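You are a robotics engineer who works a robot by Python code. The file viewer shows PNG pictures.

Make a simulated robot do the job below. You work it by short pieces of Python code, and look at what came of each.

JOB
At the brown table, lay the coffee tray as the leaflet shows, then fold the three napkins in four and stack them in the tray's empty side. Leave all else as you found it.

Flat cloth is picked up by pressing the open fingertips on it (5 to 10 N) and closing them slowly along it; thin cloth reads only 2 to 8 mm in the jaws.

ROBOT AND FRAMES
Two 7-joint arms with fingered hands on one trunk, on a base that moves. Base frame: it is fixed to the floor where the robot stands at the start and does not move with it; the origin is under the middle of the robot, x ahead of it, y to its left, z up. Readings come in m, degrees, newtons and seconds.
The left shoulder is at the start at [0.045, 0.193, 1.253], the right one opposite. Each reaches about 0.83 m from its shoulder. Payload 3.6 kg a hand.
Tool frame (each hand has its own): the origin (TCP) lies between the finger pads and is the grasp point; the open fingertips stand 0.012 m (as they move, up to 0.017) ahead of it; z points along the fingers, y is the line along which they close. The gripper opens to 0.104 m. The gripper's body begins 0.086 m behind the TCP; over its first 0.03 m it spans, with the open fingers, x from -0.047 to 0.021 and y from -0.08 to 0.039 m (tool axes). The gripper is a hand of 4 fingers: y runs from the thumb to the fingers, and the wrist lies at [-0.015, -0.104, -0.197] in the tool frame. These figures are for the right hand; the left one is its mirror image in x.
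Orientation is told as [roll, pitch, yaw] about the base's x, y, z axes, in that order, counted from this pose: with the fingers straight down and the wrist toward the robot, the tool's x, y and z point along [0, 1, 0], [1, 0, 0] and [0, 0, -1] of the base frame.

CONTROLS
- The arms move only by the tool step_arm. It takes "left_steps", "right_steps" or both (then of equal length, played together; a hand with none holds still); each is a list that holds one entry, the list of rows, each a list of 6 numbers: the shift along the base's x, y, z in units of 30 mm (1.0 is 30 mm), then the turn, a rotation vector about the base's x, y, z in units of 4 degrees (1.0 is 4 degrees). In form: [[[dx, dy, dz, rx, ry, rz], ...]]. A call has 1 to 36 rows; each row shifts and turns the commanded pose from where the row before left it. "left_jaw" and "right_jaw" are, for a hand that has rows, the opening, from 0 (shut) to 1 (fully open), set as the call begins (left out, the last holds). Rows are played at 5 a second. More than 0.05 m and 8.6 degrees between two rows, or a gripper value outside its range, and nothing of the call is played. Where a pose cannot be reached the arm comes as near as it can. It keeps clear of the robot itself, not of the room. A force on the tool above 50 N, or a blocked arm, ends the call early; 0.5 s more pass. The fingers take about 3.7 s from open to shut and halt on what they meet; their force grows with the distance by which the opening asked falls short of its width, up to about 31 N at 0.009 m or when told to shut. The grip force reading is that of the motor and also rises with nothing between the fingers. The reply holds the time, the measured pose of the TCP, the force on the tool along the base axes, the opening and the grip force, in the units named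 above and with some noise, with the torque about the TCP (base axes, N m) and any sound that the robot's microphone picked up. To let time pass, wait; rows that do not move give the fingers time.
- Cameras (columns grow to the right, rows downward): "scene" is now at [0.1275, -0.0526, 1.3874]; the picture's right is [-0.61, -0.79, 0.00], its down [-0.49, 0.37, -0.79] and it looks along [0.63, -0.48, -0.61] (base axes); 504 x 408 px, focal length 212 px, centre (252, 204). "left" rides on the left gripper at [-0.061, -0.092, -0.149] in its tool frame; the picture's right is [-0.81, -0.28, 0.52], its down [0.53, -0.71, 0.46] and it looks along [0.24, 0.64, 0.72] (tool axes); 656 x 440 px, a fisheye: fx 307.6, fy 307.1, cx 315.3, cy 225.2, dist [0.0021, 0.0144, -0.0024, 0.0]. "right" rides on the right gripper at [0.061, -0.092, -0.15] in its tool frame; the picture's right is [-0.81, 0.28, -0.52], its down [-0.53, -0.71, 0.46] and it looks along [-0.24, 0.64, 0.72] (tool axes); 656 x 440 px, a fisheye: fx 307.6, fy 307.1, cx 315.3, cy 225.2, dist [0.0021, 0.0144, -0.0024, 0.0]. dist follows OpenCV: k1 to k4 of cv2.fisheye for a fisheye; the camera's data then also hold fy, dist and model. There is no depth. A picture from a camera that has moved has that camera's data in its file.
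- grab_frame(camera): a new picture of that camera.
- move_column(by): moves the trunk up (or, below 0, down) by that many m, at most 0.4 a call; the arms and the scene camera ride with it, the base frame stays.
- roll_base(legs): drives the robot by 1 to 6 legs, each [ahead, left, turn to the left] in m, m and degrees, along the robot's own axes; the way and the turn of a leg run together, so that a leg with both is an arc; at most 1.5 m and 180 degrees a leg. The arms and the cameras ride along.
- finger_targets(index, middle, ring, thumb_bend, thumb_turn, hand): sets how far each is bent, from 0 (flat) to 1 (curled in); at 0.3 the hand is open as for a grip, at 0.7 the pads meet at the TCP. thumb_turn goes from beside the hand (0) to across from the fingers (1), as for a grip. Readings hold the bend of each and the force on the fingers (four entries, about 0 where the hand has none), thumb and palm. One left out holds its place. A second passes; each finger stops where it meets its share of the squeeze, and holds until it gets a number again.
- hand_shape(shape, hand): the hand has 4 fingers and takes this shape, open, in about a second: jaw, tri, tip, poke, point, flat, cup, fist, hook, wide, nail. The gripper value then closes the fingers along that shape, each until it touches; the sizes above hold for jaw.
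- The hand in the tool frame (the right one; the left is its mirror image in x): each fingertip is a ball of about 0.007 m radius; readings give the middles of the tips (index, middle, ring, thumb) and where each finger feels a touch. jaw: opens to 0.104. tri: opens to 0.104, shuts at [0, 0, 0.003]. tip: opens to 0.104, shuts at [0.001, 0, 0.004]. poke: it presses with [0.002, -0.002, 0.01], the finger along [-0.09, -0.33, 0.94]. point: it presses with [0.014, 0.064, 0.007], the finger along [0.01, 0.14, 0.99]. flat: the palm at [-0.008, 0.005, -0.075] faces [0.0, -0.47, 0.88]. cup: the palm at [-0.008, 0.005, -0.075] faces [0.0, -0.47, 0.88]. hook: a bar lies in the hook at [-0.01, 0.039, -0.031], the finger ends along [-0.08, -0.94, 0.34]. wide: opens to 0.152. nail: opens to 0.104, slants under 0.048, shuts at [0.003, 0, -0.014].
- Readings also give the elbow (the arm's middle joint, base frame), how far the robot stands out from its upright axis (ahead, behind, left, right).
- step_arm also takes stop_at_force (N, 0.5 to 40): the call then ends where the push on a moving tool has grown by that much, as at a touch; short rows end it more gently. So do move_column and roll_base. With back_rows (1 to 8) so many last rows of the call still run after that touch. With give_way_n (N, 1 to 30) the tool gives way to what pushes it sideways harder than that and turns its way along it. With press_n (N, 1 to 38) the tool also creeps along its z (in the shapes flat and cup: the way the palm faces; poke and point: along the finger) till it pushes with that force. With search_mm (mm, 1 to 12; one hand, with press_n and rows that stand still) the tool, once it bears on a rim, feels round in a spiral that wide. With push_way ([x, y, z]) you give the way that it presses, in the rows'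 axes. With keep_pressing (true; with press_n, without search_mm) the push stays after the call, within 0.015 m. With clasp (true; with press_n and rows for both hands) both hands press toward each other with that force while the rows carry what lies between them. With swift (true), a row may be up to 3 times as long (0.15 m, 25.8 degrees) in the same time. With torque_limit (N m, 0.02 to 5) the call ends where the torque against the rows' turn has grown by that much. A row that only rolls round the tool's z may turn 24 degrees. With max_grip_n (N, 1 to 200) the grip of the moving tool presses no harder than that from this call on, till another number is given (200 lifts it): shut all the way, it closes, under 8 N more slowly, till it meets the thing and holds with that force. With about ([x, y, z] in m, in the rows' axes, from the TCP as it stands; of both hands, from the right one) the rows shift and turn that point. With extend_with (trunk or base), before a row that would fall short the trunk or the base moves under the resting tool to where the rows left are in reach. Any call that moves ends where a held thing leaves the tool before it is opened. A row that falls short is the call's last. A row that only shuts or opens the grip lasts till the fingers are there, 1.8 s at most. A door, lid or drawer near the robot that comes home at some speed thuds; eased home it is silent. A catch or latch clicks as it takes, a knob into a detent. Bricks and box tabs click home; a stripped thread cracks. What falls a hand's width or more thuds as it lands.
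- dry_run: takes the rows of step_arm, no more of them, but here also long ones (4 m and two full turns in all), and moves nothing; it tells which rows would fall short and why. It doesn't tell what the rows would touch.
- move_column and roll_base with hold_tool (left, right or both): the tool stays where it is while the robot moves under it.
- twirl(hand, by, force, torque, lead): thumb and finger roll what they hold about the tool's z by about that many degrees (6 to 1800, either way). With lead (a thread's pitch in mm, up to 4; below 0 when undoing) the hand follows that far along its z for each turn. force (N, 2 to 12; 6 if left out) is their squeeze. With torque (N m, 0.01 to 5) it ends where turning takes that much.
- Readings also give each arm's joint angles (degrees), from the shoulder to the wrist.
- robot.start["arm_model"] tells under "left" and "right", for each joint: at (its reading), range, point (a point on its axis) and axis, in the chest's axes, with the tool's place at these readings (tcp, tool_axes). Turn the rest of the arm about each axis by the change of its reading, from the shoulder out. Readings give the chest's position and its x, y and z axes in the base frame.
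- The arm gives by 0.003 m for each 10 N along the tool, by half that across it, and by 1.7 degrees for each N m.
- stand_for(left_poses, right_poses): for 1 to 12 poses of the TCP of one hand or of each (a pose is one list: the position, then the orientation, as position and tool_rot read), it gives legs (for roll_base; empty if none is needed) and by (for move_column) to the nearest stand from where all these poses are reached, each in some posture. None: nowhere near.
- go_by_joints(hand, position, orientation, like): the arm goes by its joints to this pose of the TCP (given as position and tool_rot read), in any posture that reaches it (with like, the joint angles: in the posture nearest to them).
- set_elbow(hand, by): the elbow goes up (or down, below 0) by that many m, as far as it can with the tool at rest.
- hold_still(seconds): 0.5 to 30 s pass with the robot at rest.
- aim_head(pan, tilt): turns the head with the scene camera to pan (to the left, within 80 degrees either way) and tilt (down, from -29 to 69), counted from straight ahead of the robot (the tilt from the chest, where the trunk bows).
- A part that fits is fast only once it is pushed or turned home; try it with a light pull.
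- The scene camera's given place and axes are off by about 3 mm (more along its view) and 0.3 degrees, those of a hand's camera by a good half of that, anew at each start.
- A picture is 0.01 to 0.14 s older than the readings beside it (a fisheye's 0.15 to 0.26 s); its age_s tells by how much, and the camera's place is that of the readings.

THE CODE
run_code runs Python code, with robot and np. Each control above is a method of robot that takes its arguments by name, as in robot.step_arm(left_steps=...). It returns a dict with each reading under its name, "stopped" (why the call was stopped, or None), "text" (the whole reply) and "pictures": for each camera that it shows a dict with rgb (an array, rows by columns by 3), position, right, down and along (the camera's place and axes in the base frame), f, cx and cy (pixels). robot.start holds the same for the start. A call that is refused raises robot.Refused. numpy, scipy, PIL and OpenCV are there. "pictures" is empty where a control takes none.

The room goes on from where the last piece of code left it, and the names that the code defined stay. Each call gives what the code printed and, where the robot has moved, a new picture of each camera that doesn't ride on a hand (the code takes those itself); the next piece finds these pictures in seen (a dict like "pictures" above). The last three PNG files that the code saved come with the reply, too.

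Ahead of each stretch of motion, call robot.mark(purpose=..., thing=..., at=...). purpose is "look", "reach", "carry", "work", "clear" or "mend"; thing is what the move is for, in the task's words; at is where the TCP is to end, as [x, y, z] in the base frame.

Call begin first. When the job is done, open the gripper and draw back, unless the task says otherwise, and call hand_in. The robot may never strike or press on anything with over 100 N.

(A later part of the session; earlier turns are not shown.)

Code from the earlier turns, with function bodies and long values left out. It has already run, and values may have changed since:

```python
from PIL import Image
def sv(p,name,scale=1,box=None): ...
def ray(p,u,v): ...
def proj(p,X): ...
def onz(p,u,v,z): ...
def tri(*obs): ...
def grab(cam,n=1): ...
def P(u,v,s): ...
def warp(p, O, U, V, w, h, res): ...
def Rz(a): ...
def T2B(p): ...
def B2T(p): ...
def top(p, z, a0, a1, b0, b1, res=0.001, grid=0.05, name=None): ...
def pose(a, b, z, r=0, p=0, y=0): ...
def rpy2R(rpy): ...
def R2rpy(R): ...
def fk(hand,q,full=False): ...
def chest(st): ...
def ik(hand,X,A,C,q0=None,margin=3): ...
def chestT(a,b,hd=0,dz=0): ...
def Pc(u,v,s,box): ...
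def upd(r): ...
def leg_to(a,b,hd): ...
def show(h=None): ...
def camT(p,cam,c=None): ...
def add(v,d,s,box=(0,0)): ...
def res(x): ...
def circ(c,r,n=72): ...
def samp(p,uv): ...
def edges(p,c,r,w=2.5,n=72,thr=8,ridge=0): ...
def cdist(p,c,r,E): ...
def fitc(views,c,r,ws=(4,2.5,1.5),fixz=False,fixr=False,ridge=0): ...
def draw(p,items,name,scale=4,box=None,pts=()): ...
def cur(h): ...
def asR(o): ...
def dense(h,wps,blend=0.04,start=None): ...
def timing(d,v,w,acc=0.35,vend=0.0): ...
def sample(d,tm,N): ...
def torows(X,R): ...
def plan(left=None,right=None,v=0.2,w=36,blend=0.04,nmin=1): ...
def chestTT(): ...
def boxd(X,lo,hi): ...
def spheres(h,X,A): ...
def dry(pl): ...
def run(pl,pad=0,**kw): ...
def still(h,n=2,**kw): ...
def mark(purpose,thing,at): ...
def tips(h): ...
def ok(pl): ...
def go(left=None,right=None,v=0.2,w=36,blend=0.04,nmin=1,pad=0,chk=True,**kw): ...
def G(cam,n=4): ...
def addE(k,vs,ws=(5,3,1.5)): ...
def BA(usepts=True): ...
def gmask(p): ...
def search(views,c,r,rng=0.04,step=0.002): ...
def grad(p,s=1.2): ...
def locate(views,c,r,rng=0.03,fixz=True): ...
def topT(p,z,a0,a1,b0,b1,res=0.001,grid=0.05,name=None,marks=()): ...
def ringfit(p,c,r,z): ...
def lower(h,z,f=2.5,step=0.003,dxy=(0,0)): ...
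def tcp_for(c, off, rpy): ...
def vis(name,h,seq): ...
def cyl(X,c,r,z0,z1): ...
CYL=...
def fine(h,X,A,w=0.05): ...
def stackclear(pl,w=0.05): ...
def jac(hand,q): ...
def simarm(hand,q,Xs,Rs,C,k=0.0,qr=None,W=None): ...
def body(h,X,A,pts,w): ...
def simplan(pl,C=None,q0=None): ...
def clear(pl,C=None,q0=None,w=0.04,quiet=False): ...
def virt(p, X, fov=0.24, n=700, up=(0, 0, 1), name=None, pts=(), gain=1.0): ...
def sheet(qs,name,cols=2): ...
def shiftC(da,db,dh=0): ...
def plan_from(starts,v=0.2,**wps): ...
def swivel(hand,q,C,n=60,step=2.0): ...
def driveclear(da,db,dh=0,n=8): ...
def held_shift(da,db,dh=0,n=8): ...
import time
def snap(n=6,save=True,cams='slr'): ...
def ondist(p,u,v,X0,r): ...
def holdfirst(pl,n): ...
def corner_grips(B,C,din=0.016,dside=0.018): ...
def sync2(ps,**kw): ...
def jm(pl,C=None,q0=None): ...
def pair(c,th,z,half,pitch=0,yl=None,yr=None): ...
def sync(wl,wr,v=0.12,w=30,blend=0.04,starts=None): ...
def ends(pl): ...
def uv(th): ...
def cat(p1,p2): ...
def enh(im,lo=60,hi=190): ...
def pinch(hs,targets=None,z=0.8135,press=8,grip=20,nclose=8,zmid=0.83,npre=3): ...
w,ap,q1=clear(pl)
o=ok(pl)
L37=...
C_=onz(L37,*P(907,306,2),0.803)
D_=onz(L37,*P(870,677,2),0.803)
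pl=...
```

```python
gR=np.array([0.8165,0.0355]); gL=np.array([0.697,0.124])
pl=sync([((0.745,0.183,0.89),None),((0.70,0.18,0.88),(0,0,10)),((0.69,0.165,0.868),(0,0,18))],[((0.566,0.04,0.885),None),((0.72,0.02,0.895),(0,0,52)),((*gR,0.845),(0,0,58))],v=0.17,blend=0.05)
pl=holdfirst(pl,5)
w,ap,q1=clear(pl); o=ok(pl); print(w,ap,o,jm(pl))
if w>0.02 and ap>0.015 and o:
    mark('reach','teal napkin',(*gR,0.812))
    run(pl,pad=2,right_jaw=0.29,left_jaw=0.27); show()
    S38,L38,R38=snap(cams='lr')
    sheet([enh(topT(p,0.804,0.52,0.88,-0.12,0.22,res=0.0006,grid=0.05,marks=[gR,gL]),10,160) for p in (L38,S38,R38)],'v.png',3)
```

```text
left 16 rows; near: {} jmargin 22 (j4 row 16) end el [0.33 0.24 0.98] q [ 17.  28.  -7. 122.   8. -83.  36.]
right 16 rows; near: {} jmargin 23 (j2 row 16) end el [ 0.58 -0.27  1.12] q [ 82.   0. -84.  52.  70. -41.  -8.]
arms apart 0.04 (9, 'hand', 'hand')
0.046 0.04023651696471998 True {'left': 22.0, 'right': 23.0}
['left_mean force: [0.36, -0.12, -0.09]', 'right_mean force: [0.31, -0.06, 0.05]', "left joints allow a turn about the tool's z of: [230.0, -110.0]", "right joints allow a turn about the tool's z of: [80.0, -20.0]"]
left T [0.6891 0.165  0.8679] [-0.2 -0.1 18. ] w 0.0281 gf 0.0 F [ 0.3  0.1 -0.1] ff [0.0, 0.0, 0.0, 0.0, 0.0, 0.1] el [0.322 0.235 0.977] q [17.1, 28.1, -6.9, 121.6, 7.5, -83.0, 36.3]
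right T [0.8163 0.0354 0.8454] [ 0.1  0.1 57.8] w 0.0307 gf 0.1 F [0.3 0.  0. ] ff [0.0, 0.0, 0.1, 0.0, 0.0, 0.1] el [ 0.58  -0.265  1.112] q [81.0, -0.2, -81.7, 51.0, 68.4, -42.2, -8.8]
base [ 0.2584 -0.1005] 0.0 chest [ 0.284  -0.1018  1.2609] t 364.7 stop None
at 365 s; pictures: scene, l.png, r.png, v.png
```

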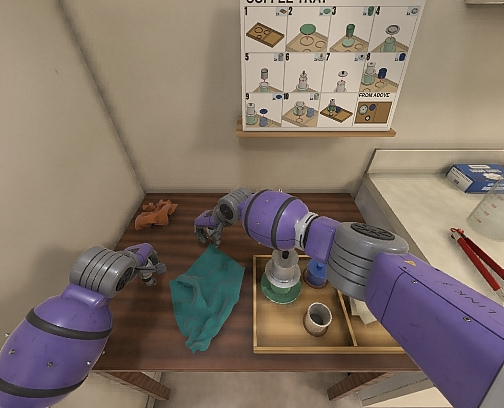

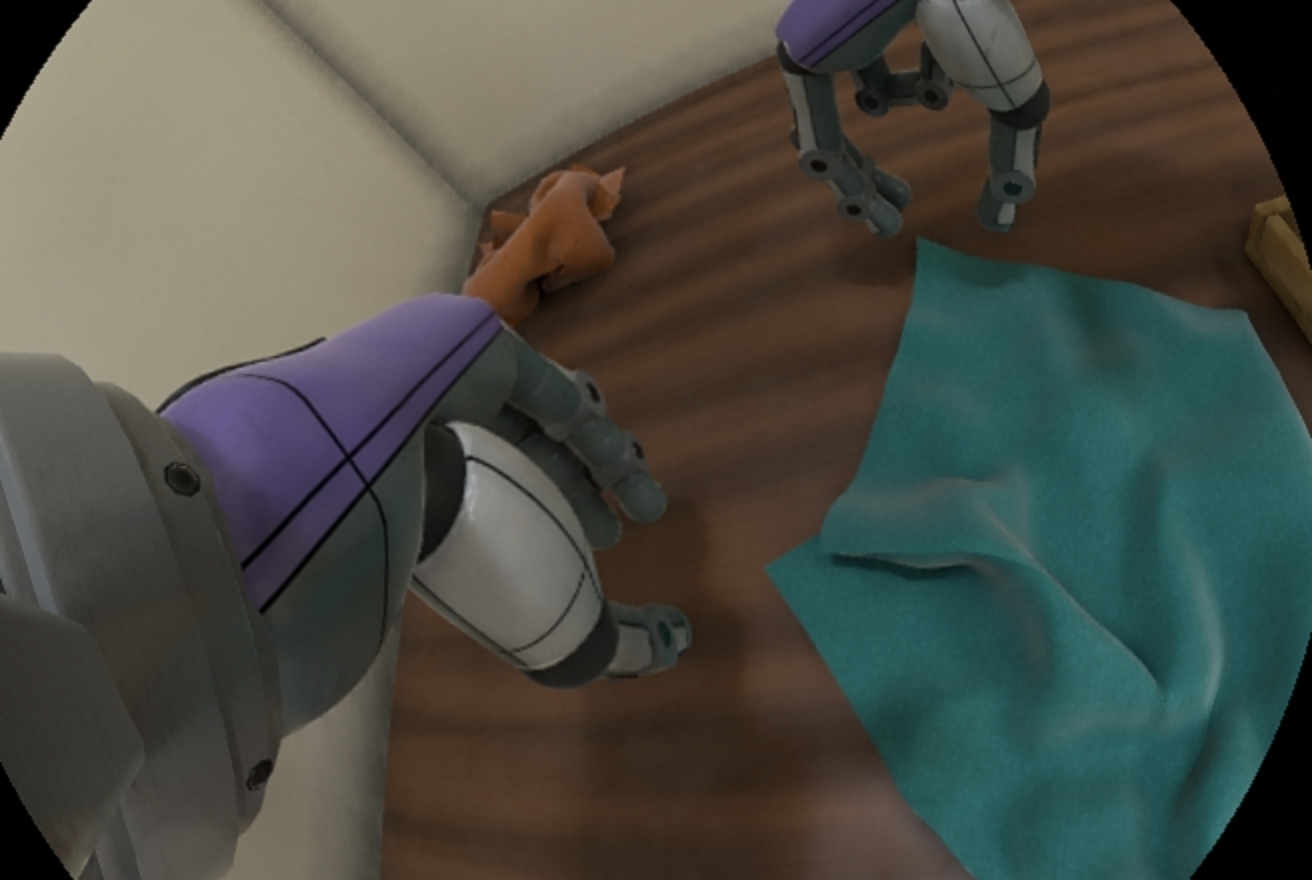

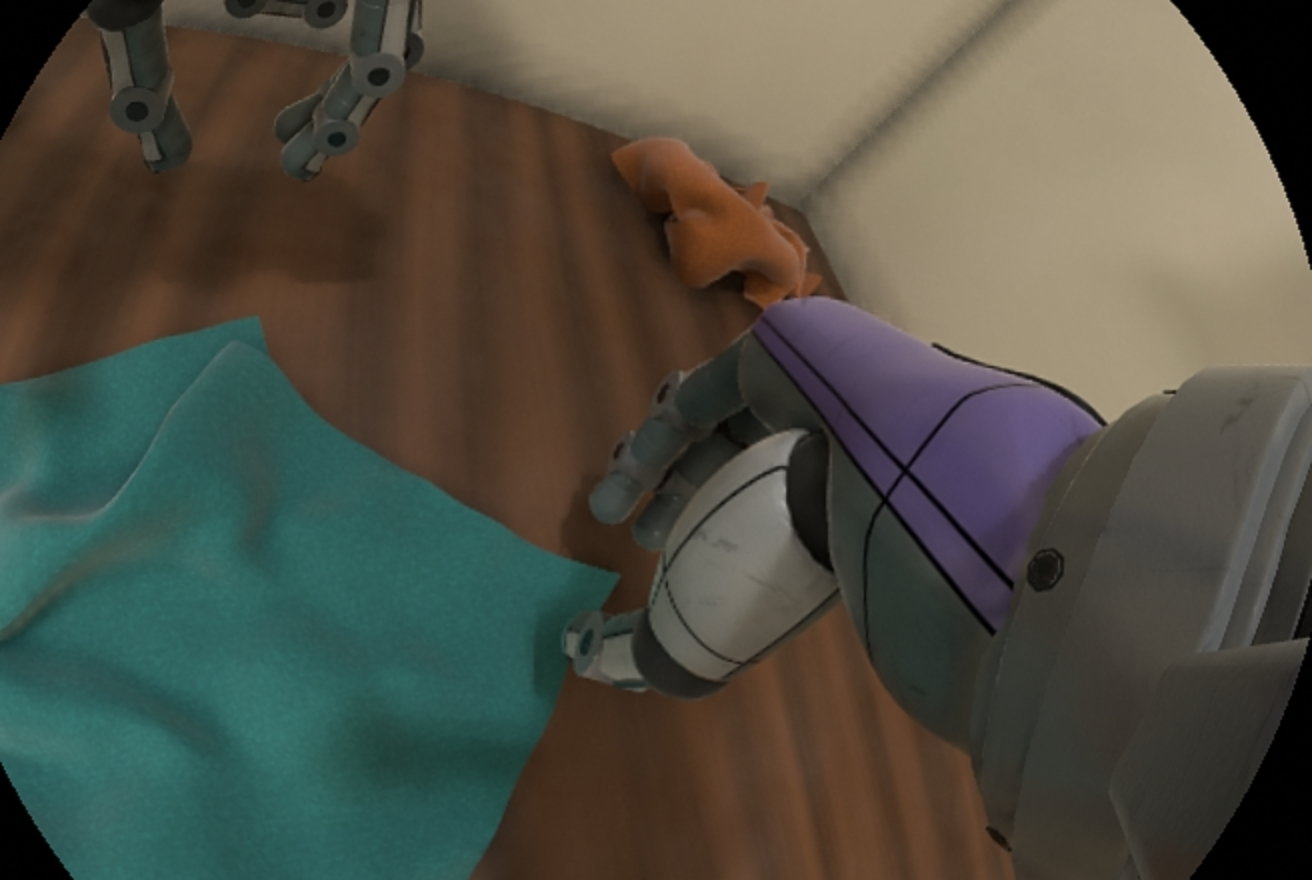

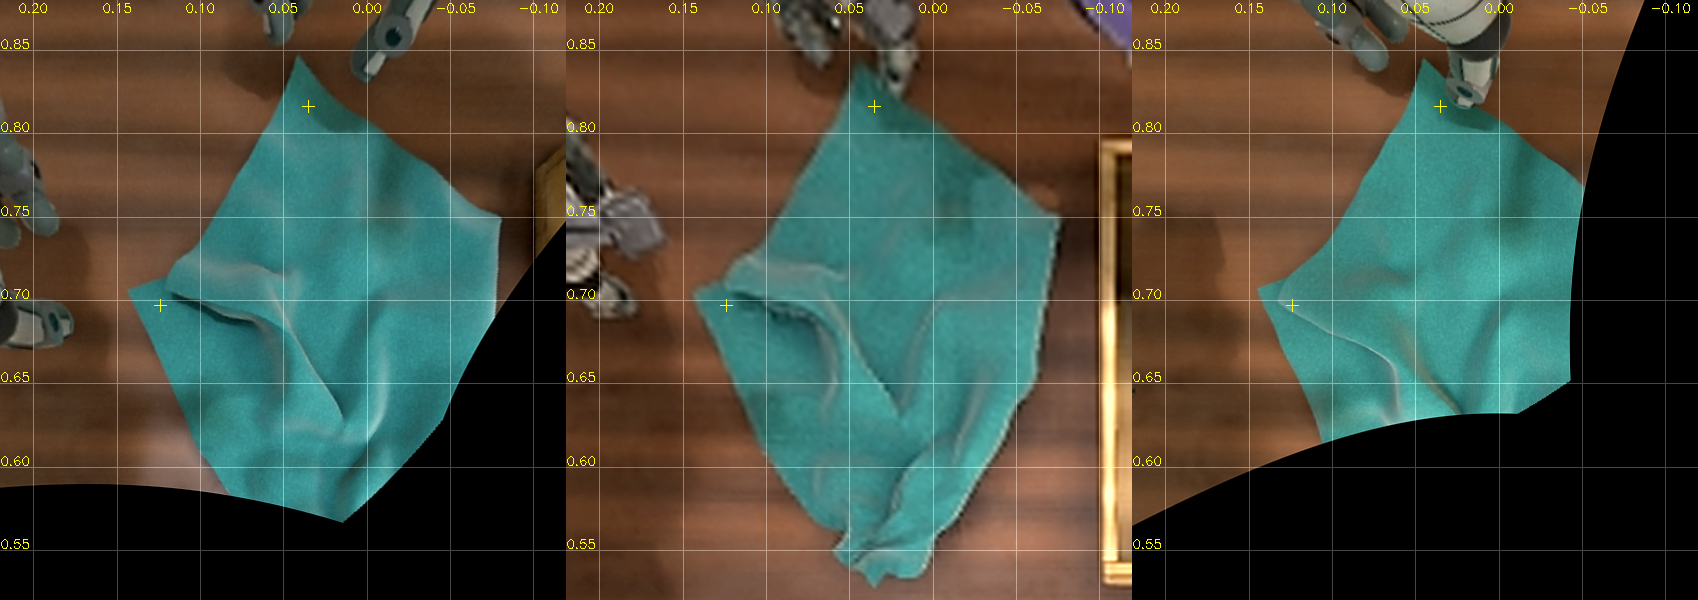

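```python
gR=np.array([0.8165,0.0375])
pinch(['right'],{'right':gR},press=7,grip=15,nclose=6)
pl=sync(None,[((0.818,0.03,0.835),None),((0.85,-0.025,0.845),(0,0,45))],v=0.07)
w,ap,q1=clear(pl); o=ok(pl); print(w,ap,o,jm(pl))
if w>0.015 and ap>0.015 and o:
    mark('work','teal napkin',(0.85,-0.025,0.845))
    run(pl,pad=2); show('right')
    S39,L39,R39=snap(cams='lr')
    sheet([enh(topT(p,0.804,0.52,0.88,-0.12,0.22,res=0.0006,grid=0.05,marks=[gR,gL]),10,160) for p in (L39,S39,R39)],'v.png',3)
```

```text
["right joints allow a turn about the tool's z of: [0.0, 0.0]"]
['left_mean force: [0.28, -0.17, -0.12]', 'right_mean force: [-0.6, -0.52, 5.86]', 'right_touch: [[0.0126, 0.0235, 0.0122], -, -, -]', "right joints allow a turn about the tool's z of: [0.0, 0.0]"] None
right pressed  [[0.821, 0.061, 0.808], [0.836, 0.052, 0.808], [0.834, 0.02, 0.867], [0.805, 0.019, 0.809]]
['left_mean force: [0.16, -0.37, -0.08]', 'right_mean force: [-0.31, -0.07, 6.44]', 'right_touch: [-, [-0.0102, 0.0012, 0.0128], -, -]', "right joints allow a turn about the tool's z of: [0.0, 0.0]"] None
right T [0.8168 0.0389 0.8125] [ 0.  -0.1 57.8] w 0.0 gf 15.1 F [-0.1  0.1  6.5] ff [0.0, 3.0, 0.0, 0.1, 0.0, 0.1] el [ 0.57  -0.242  1.099] q [77.9, -4.3, -80.4, 41.7, 70.5, -38.5, -16.2]
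base [ 0.2584 -0.1005] 0.0 chest [ 0.2835 -0.1019  1.2609] t 369.9 stop None
right [[0.0097, -0.0028, 0.0022], [-0.0074, 0.0023, 0.0033], [-0.0243, -0.0052, -0.0656], [-0.0004, -0.0075, 0.0032]]
right 8 rows; near: {'set': (0.028, 0, 'fore')} jmargin 19 (j2 row 0) end el [ 0.58 -0.3   1.11] q [ 81.   7. -81.  55.  61. -42.   5.]
0.028 0.08025998395356984 True {'right': 19.0}
['left_mean force: [0.49, -0.1, -0.25]', 'right_mean force: [0.18, -0.03, 0.22]', "right joints allow a turn about the tool's z of: [80.0, -20.0]"]
right T [ 0.8497 -0.0261  0.8414] [ 0.  -0.1 45.2] w 0.0 gf 15.0 F [0.1 0.  0.3] ff [0.0, 0.1, 0.1, 0.1, 0.0, 0.0] el [ 0.582 -0.303  1.113] q [81.5, 6.8, -82.6, 54.5, 62.0, -40.5, 5.2]
base [ 0.2584 -0.1005] 0.0 chest [ 0.2842 -0.1017  1.2605] t 372.0 stop None
at 372 s; pictures: scene, l.png, r.png, v.png
```

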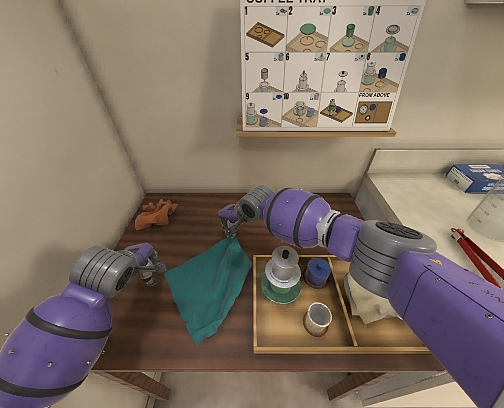

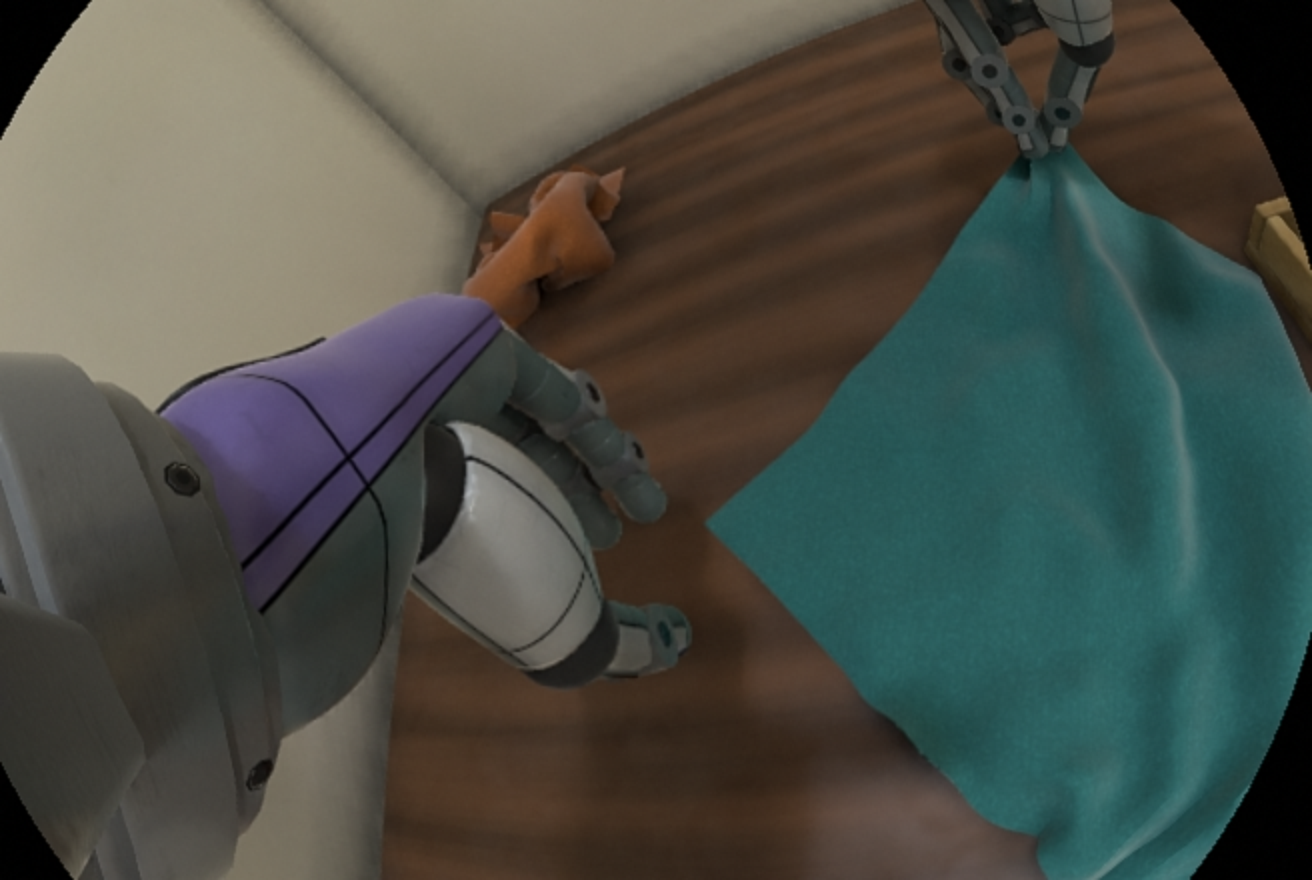

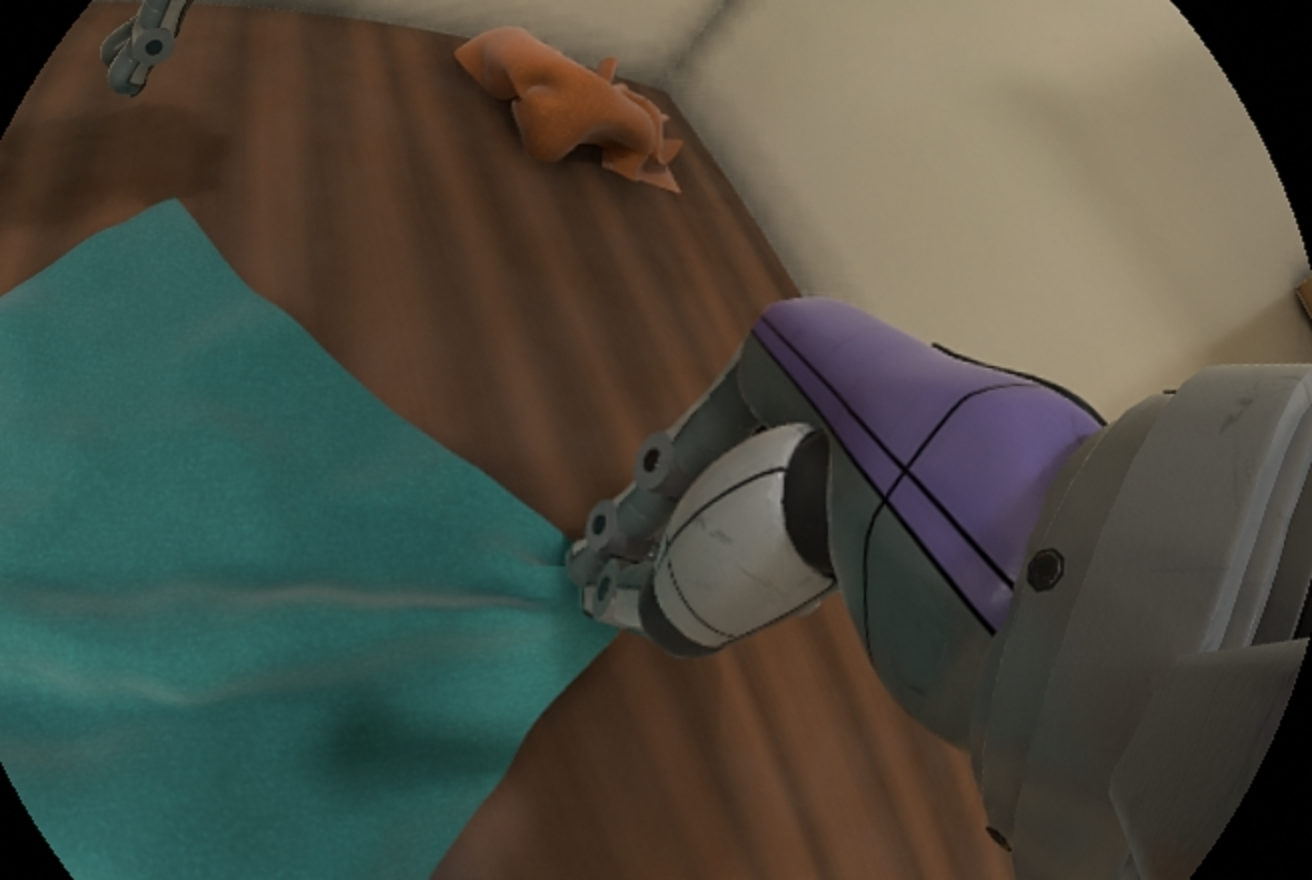

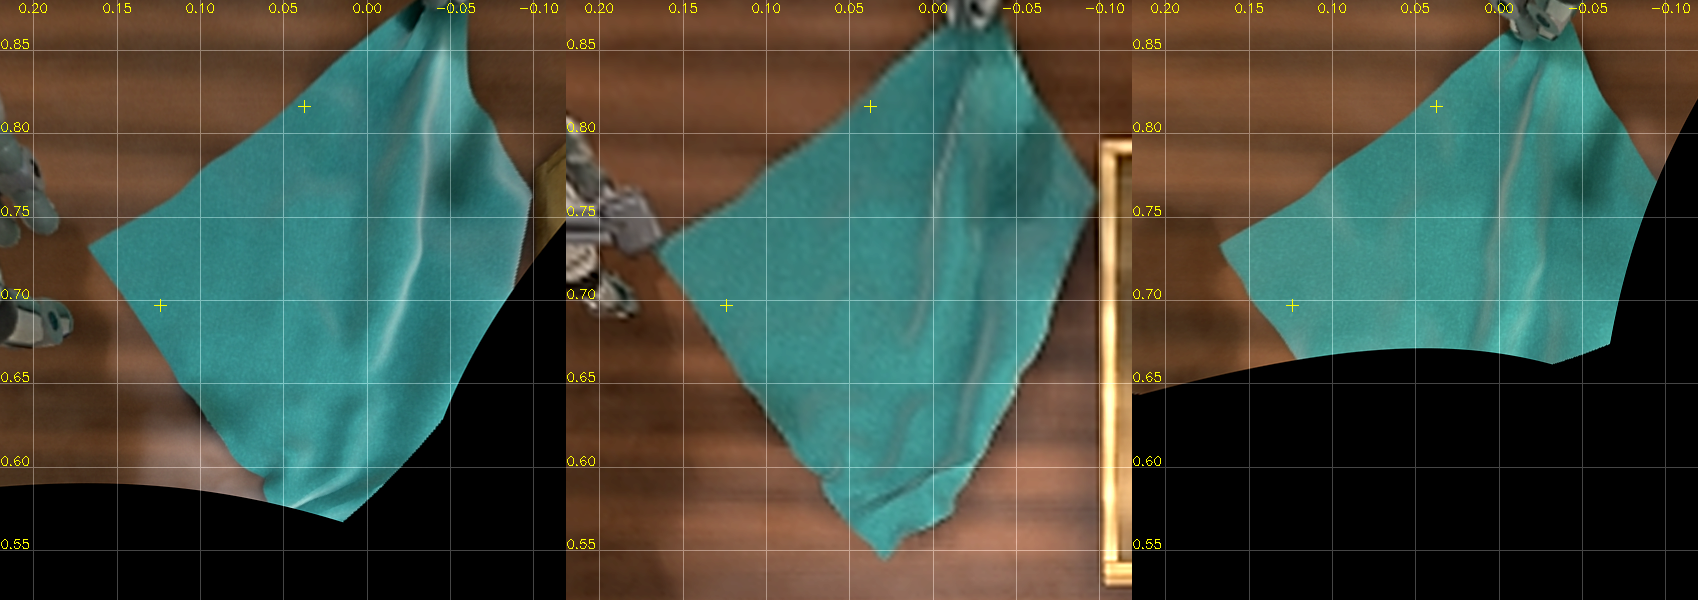

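```python
D_=onz(L39,*P(706,524,2),0.803); print(D_)
n_,e_=uv(29); gL=D_[:2]-e_*0.018-n_*0.016
pl=sync([((*gL,0.838),(0,0,29))],None,v=0.08)
w,ap,q1=clear(pl); o=ok(pl); print(w,ap,o,jm(pl))
if w>0.015 and ap>0.015 and o:
    mark('reach','teal napkin',(*gL,0.812))
    run(pl); pinch(['left'],{'left':gL},press=7,grip=15,nclose=6)
    l,r=cur('left')[0],cur('right')[0]
    mark('work','teal napkin',(0.688,-0.043,1.075))
    run(sync([(l+[-0.006,0,0.04],None)],[(r+[-0.008,0,0.012],None)],v=0.08),pad=2); show()
    S40,L40,R40=snap(cams='lr')
```

```text
[0.7319 0.1672 0.803 ]
left 5 rows; near: {} jmargin 22 (j4 row 0) end el [0.36 0.19 0.96] q [ 25.  19. -13. 110.  -5. -84.  45.]
0.085 0.052415262815955335 True {'left': 22.0}
["left joints allow a turn about the tool's z of: [230.0, -170.0]"]
["left joints allow a turn about the tool's z of: [220.0, -170.0]"]
['left_mean force: [-0.36, -0.14, 5.92]', 'left_touch: [[-0.0107, 0.0225, 0.0125], -, -, [-0.0037, -0.0255, 0.0118]]', 'right_mean force: [0.2, 0.11, 0.24]', "left joints allow a turn about the tool's z of: [220.0, -160.0]"] None
left pressed  [[0.751, 0.147, 0.807], [0.741, 0.163, 0.808], [0.709, 0.162, 0.867], [0.708, 0.133, 0.809]]
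['left_mean force: [-0.43, -0.38, 6.79]', 'left_touch: [-, [0.0091, 0.0017, 0.0135], -, [-0.0013, -0.0134, 0.0124]]', 'right_mean force: [0.11, -0.08, 0.18]', "left joints allow a turn about the tool's z of: [220.0, -170.0]"] None
left T [0.7268 0.1439 0.8129] [ 0.1  0.  29.1] w 0.0 gf 14.6 F [-0.1  0.2  7.9] ff [0.1, 0.4, 0.0, 0.0, 4.2, 0.1] el [0.354 0.184 0.959] q [23.5, 18.4, -12.9, 106.2, -6.7, -79.6, 45.5]
base [ 0.2584 -0.1004] 0.0 chest [ 0.2836 -0.102   1.2605] t 379.0 stop None
left [[-0.0102, -0.0022, 0.0032], [0.0068, 0.0022, 0.0052], [0.0247, -0.0039, -0.0662], [0.0014, -0.0082, 0.0035]]
['left_mean force: [0.2, -0.18, -0.17]', 'right_mean force: [0.16, 0.03, 0.12]', "left joints allow a turn about the tool's z of: [230.0, -180.0]", "right joints allow a turn about the tool's z of: [90.0, -30.0]"]
left T [0.7207 0.144  0.8499] [ 0.2  0.1 29. ] w 0.0 gf 15.1 F [ 0.  -0.1 -0.3] ff [0.1, 0.1, 0.1, 0.0, 0.0, 0.0] el [0.358 0.187 0.961] q [24.3, 19.1, -11.8, 112.8, -5.3, -86.8, 43.5]
right T [ 0.8419 -0.0264  0.8533] [-0.1 -0.1 45.2] w 0.0 gf 14.8 F [0.2 0.2 0. ] ff [0.1, 0.0, 0.0, 0.0, 0.0, 0.0] el [ 0.584 -0.315  1.116] q [82.1, 9.0, -82.6, 60.0, 59.6, -42.6, 9.3]
base [ 0.2584 -0.1005] 0.0 chest [ 0.2842 -0.1017  1.2605] t 380.7 stop None
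at 381 s; pictures: scene, l.png, r.png
```

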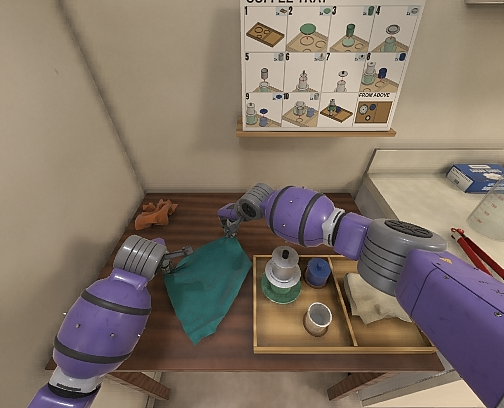

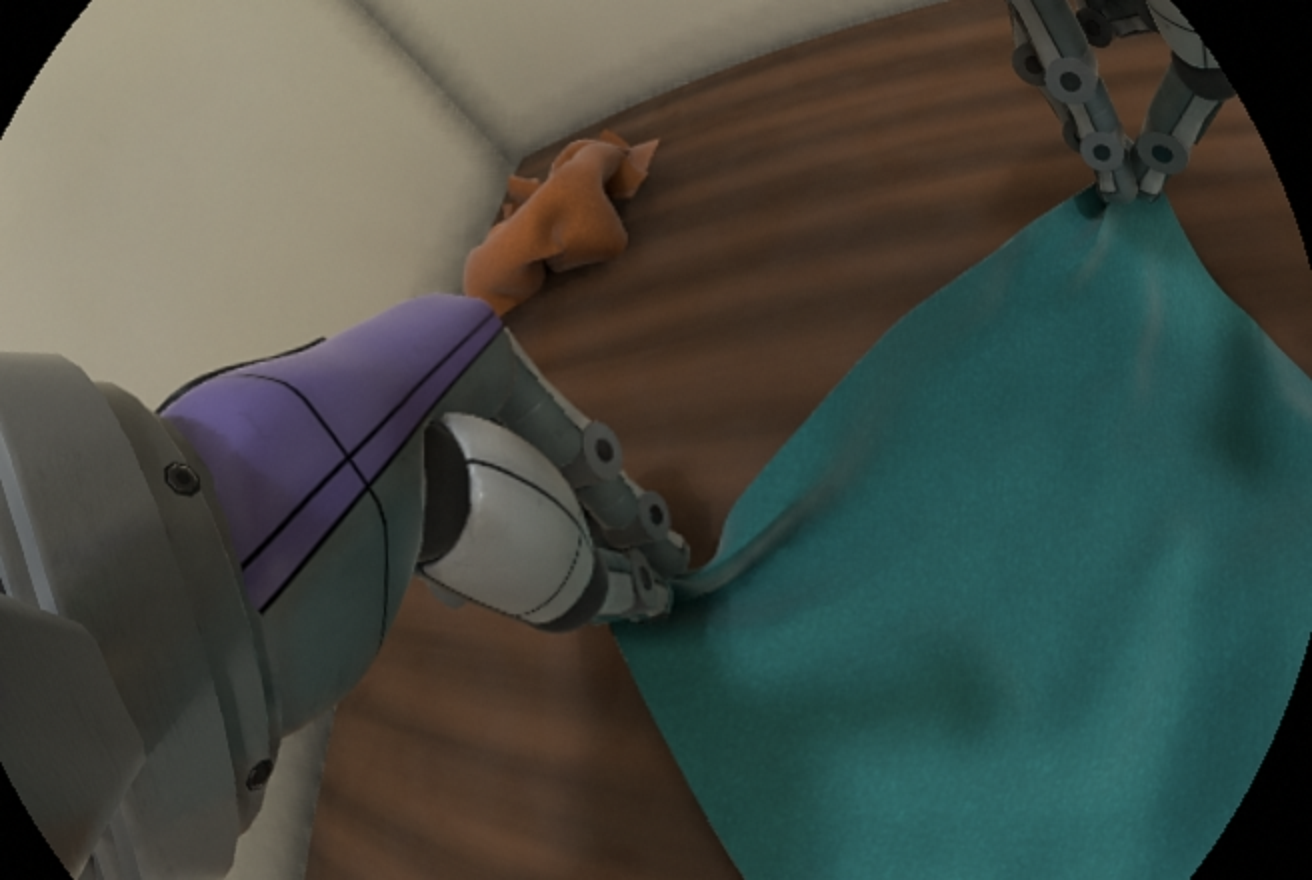

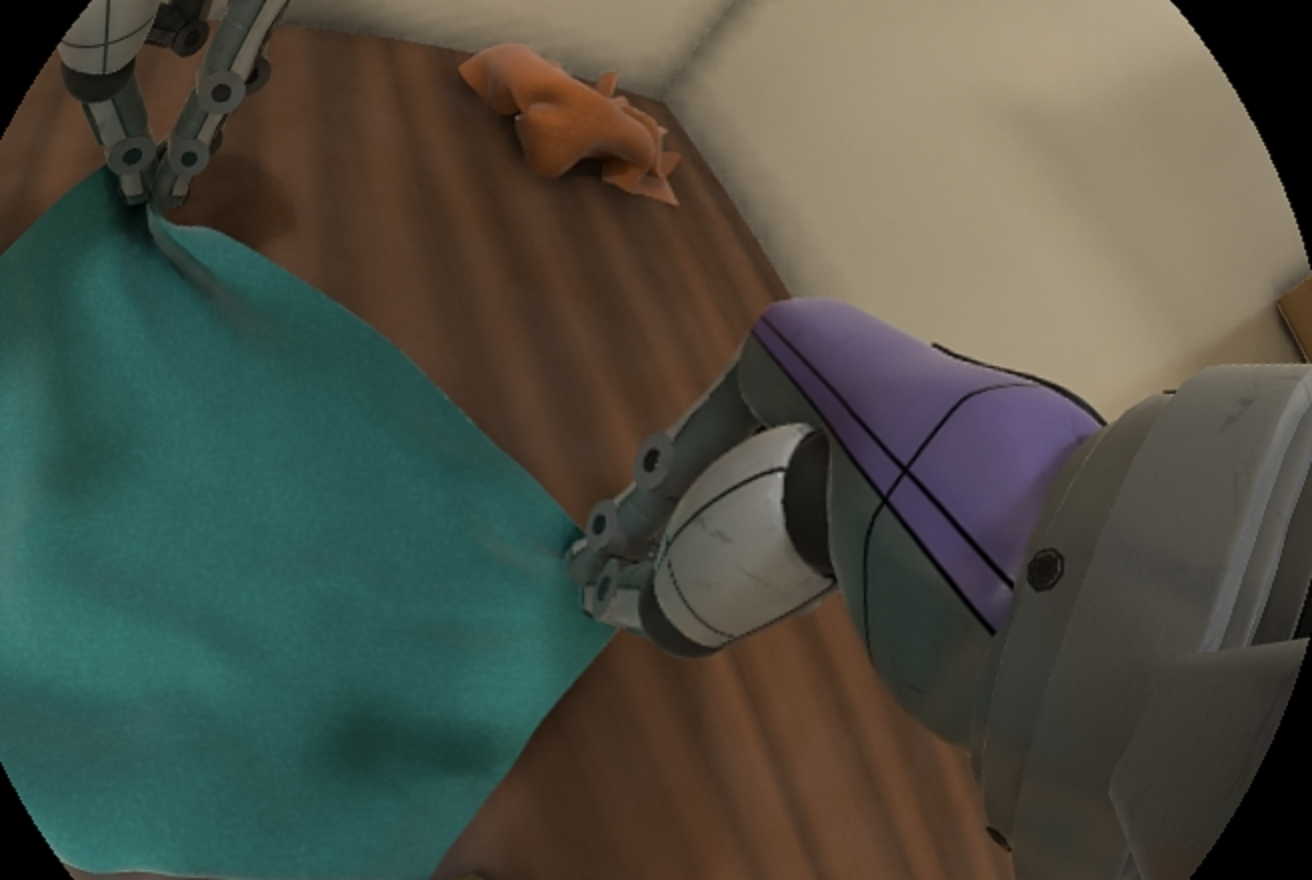

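```python
half=0.1085; th=-20; n,e=uv(th); c=np.array((0.725,0.06))
pl=sync2([pair((0.755,0.065),15,0.97,half,-18,15,22),pair(c,th,1.08,half,-45,0,2)],v=0.14)
w,ap,q1=clear(pl); o=ok(pl); print(w,ap,o,jm(pl)); print(np.linalg.norm(pl['left'][0]-pl['right'][0],axis=1).round(3))
if w>0.015 and ap>0.02 and o and min(jm(pl).values())>2:
    run(pl,pad=4); show()
    S41,L41,R41=snap()
```

```text
left 12 rows; near: {} jmargin 8 (j4 row 10) end el [0.32 0.28 1.  ] q [ 16.  37.   3. 136.   7. -50.  32.]
right 12 rows; near: {} jmargin 4 (j6 row 12) end el [ 0.56 -0.33  1.07] q [  73.   12.  -87.  130.  -29. -111.   74.]
arms apart 0.039 (8, 'hand', 'hand')
0.04 0.03948880889836494 True {'left': 8.0, 'right': 4.0}
[0.209 0.209 0.209 0.209 0.211 0.214 0.214 0.21  0.207 0.207 0.21  0.215 0.217]
['left_mean force: [0.51, 0.01, -0.38]', 'right_mean force: [0.35, -0.29, 0.14]', "left joints allow a turn about the tool's z of: [50.0, -50.0]", "right joints allow a turn about the tool's z of: [60.0, -270.0]"]
left T [0.7618 0.1623 1.0797] [  0.  -45.1   0.2] w 0.0 gf 15.1 F [ 0.3  0.2 -0.4] ff [0.1, 0.0, 0.0, 0.0, 0.0, 0.1] el [0.317 0.279 1.004] q [15.5, 36.9, 2.7, 135.5, 6.8, -49.3, 32.2]
right T [ 0.6876 -0.0415  1.08  ] [  0.4 -44.9   1.6] w 0.0 gf 3.5 F [ 0.4 -0.1  0. ] ff [0.0, 0.0, 0.1, 0.1, 0.0, 0.1] el [ 0.543 -0.331  1.056] q [68.9, 12.0, -84.1, 130.0, -32.2, -109.0, 70.5]
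base [ 0.2584 -0.1005] 0.0 chest [ 0.2839 -0.1017  1.2609] t 384.4 stop None
at 386 s; pictures: scene, s.png, l.png, r.png
```

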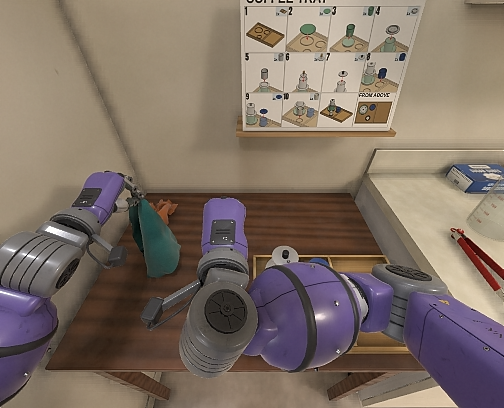

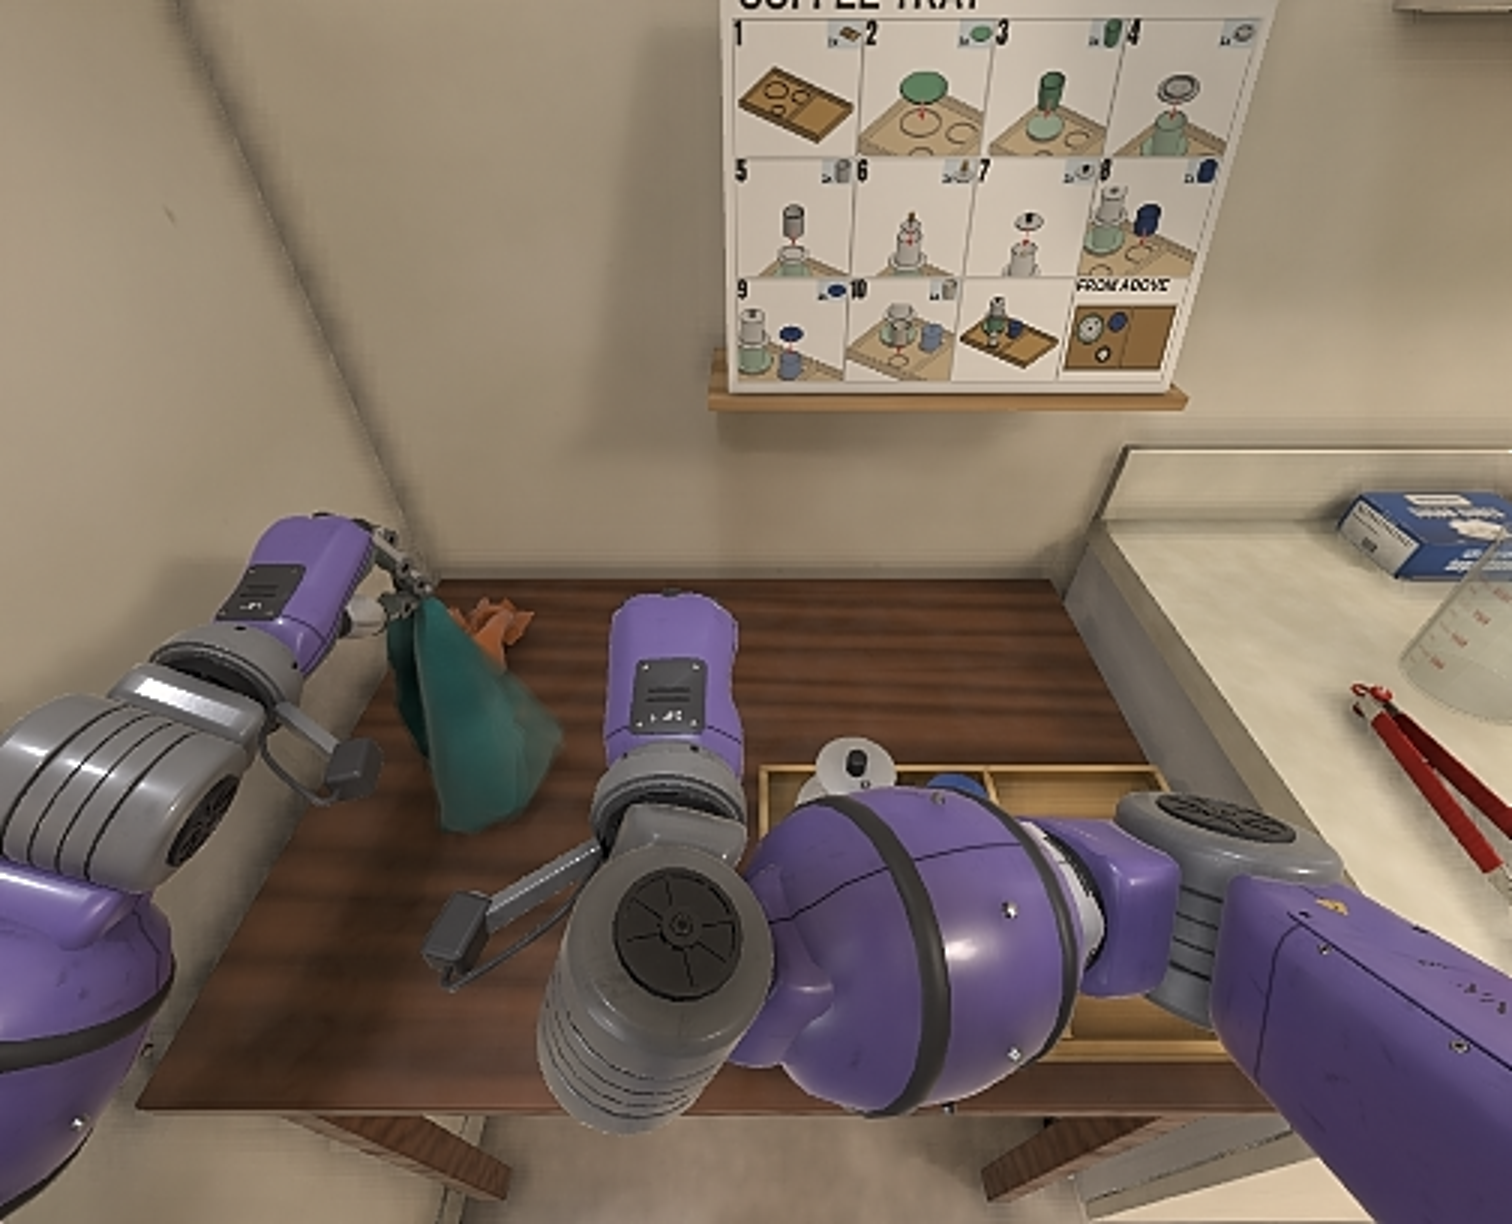

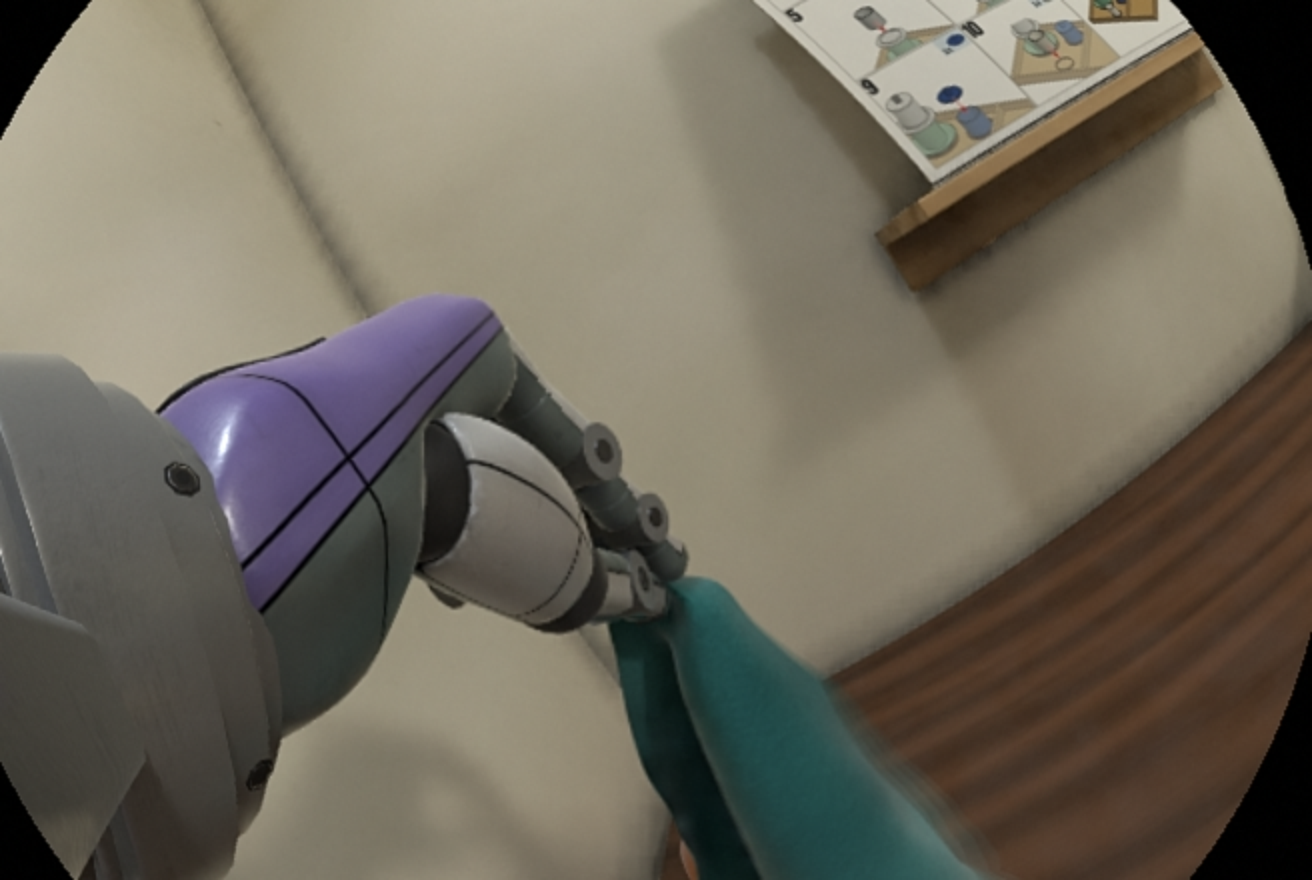

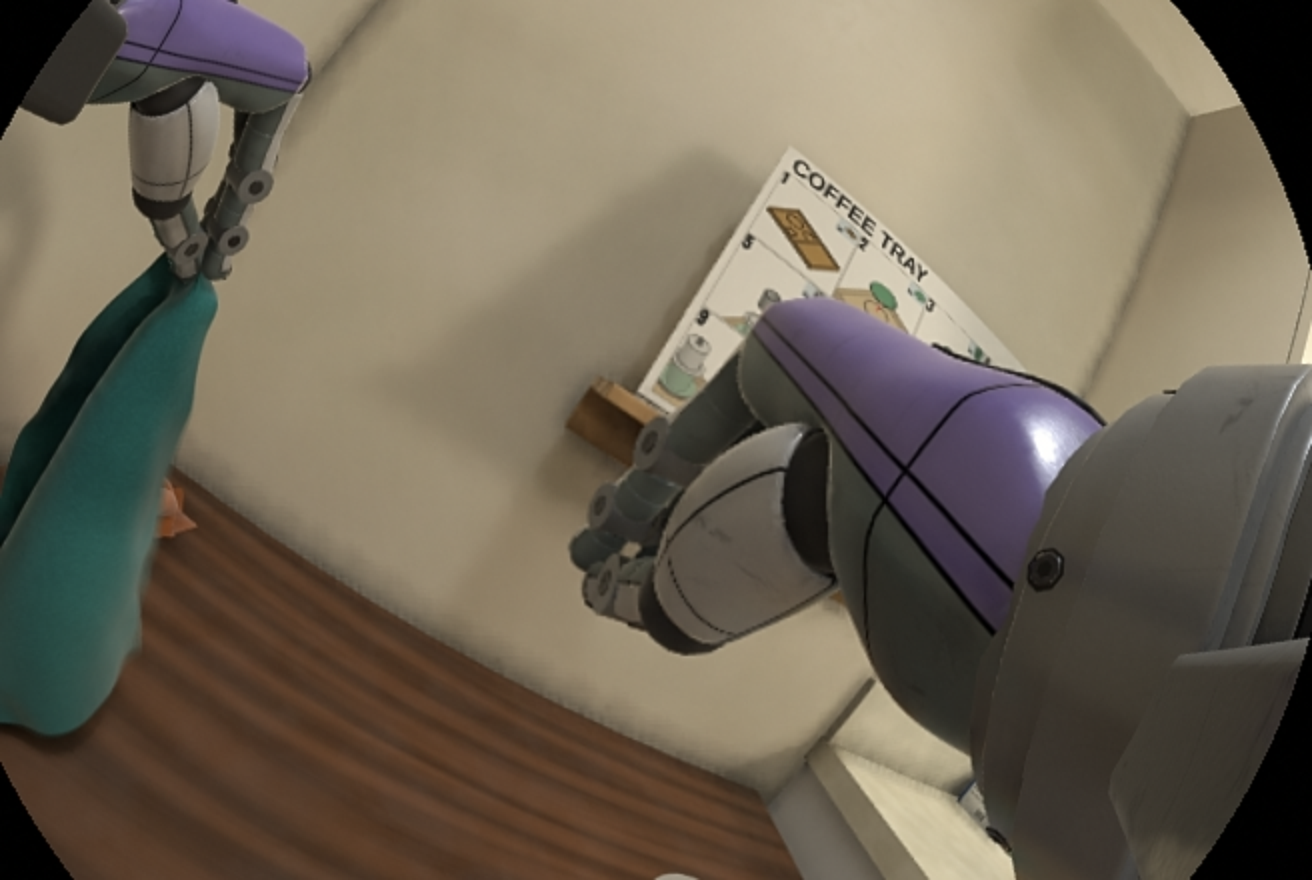

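```python
time.sleep(2.0)
S42,L42,R42=snap(n=4,save=False)
X=[0.78,0.15,0.92]
sheet([virt(S42,X,0.34,800,gain=1.5),virt(R42,X,0.34,800,gain=1.5)],'v.png',2)
Image.fromarray(S42['rgb']).crop((90,160,250,320)).resize((960,960),Image.BICUBIC).save('s.png')
```

```text
at 390 s; pictures: v.png, s.png
```

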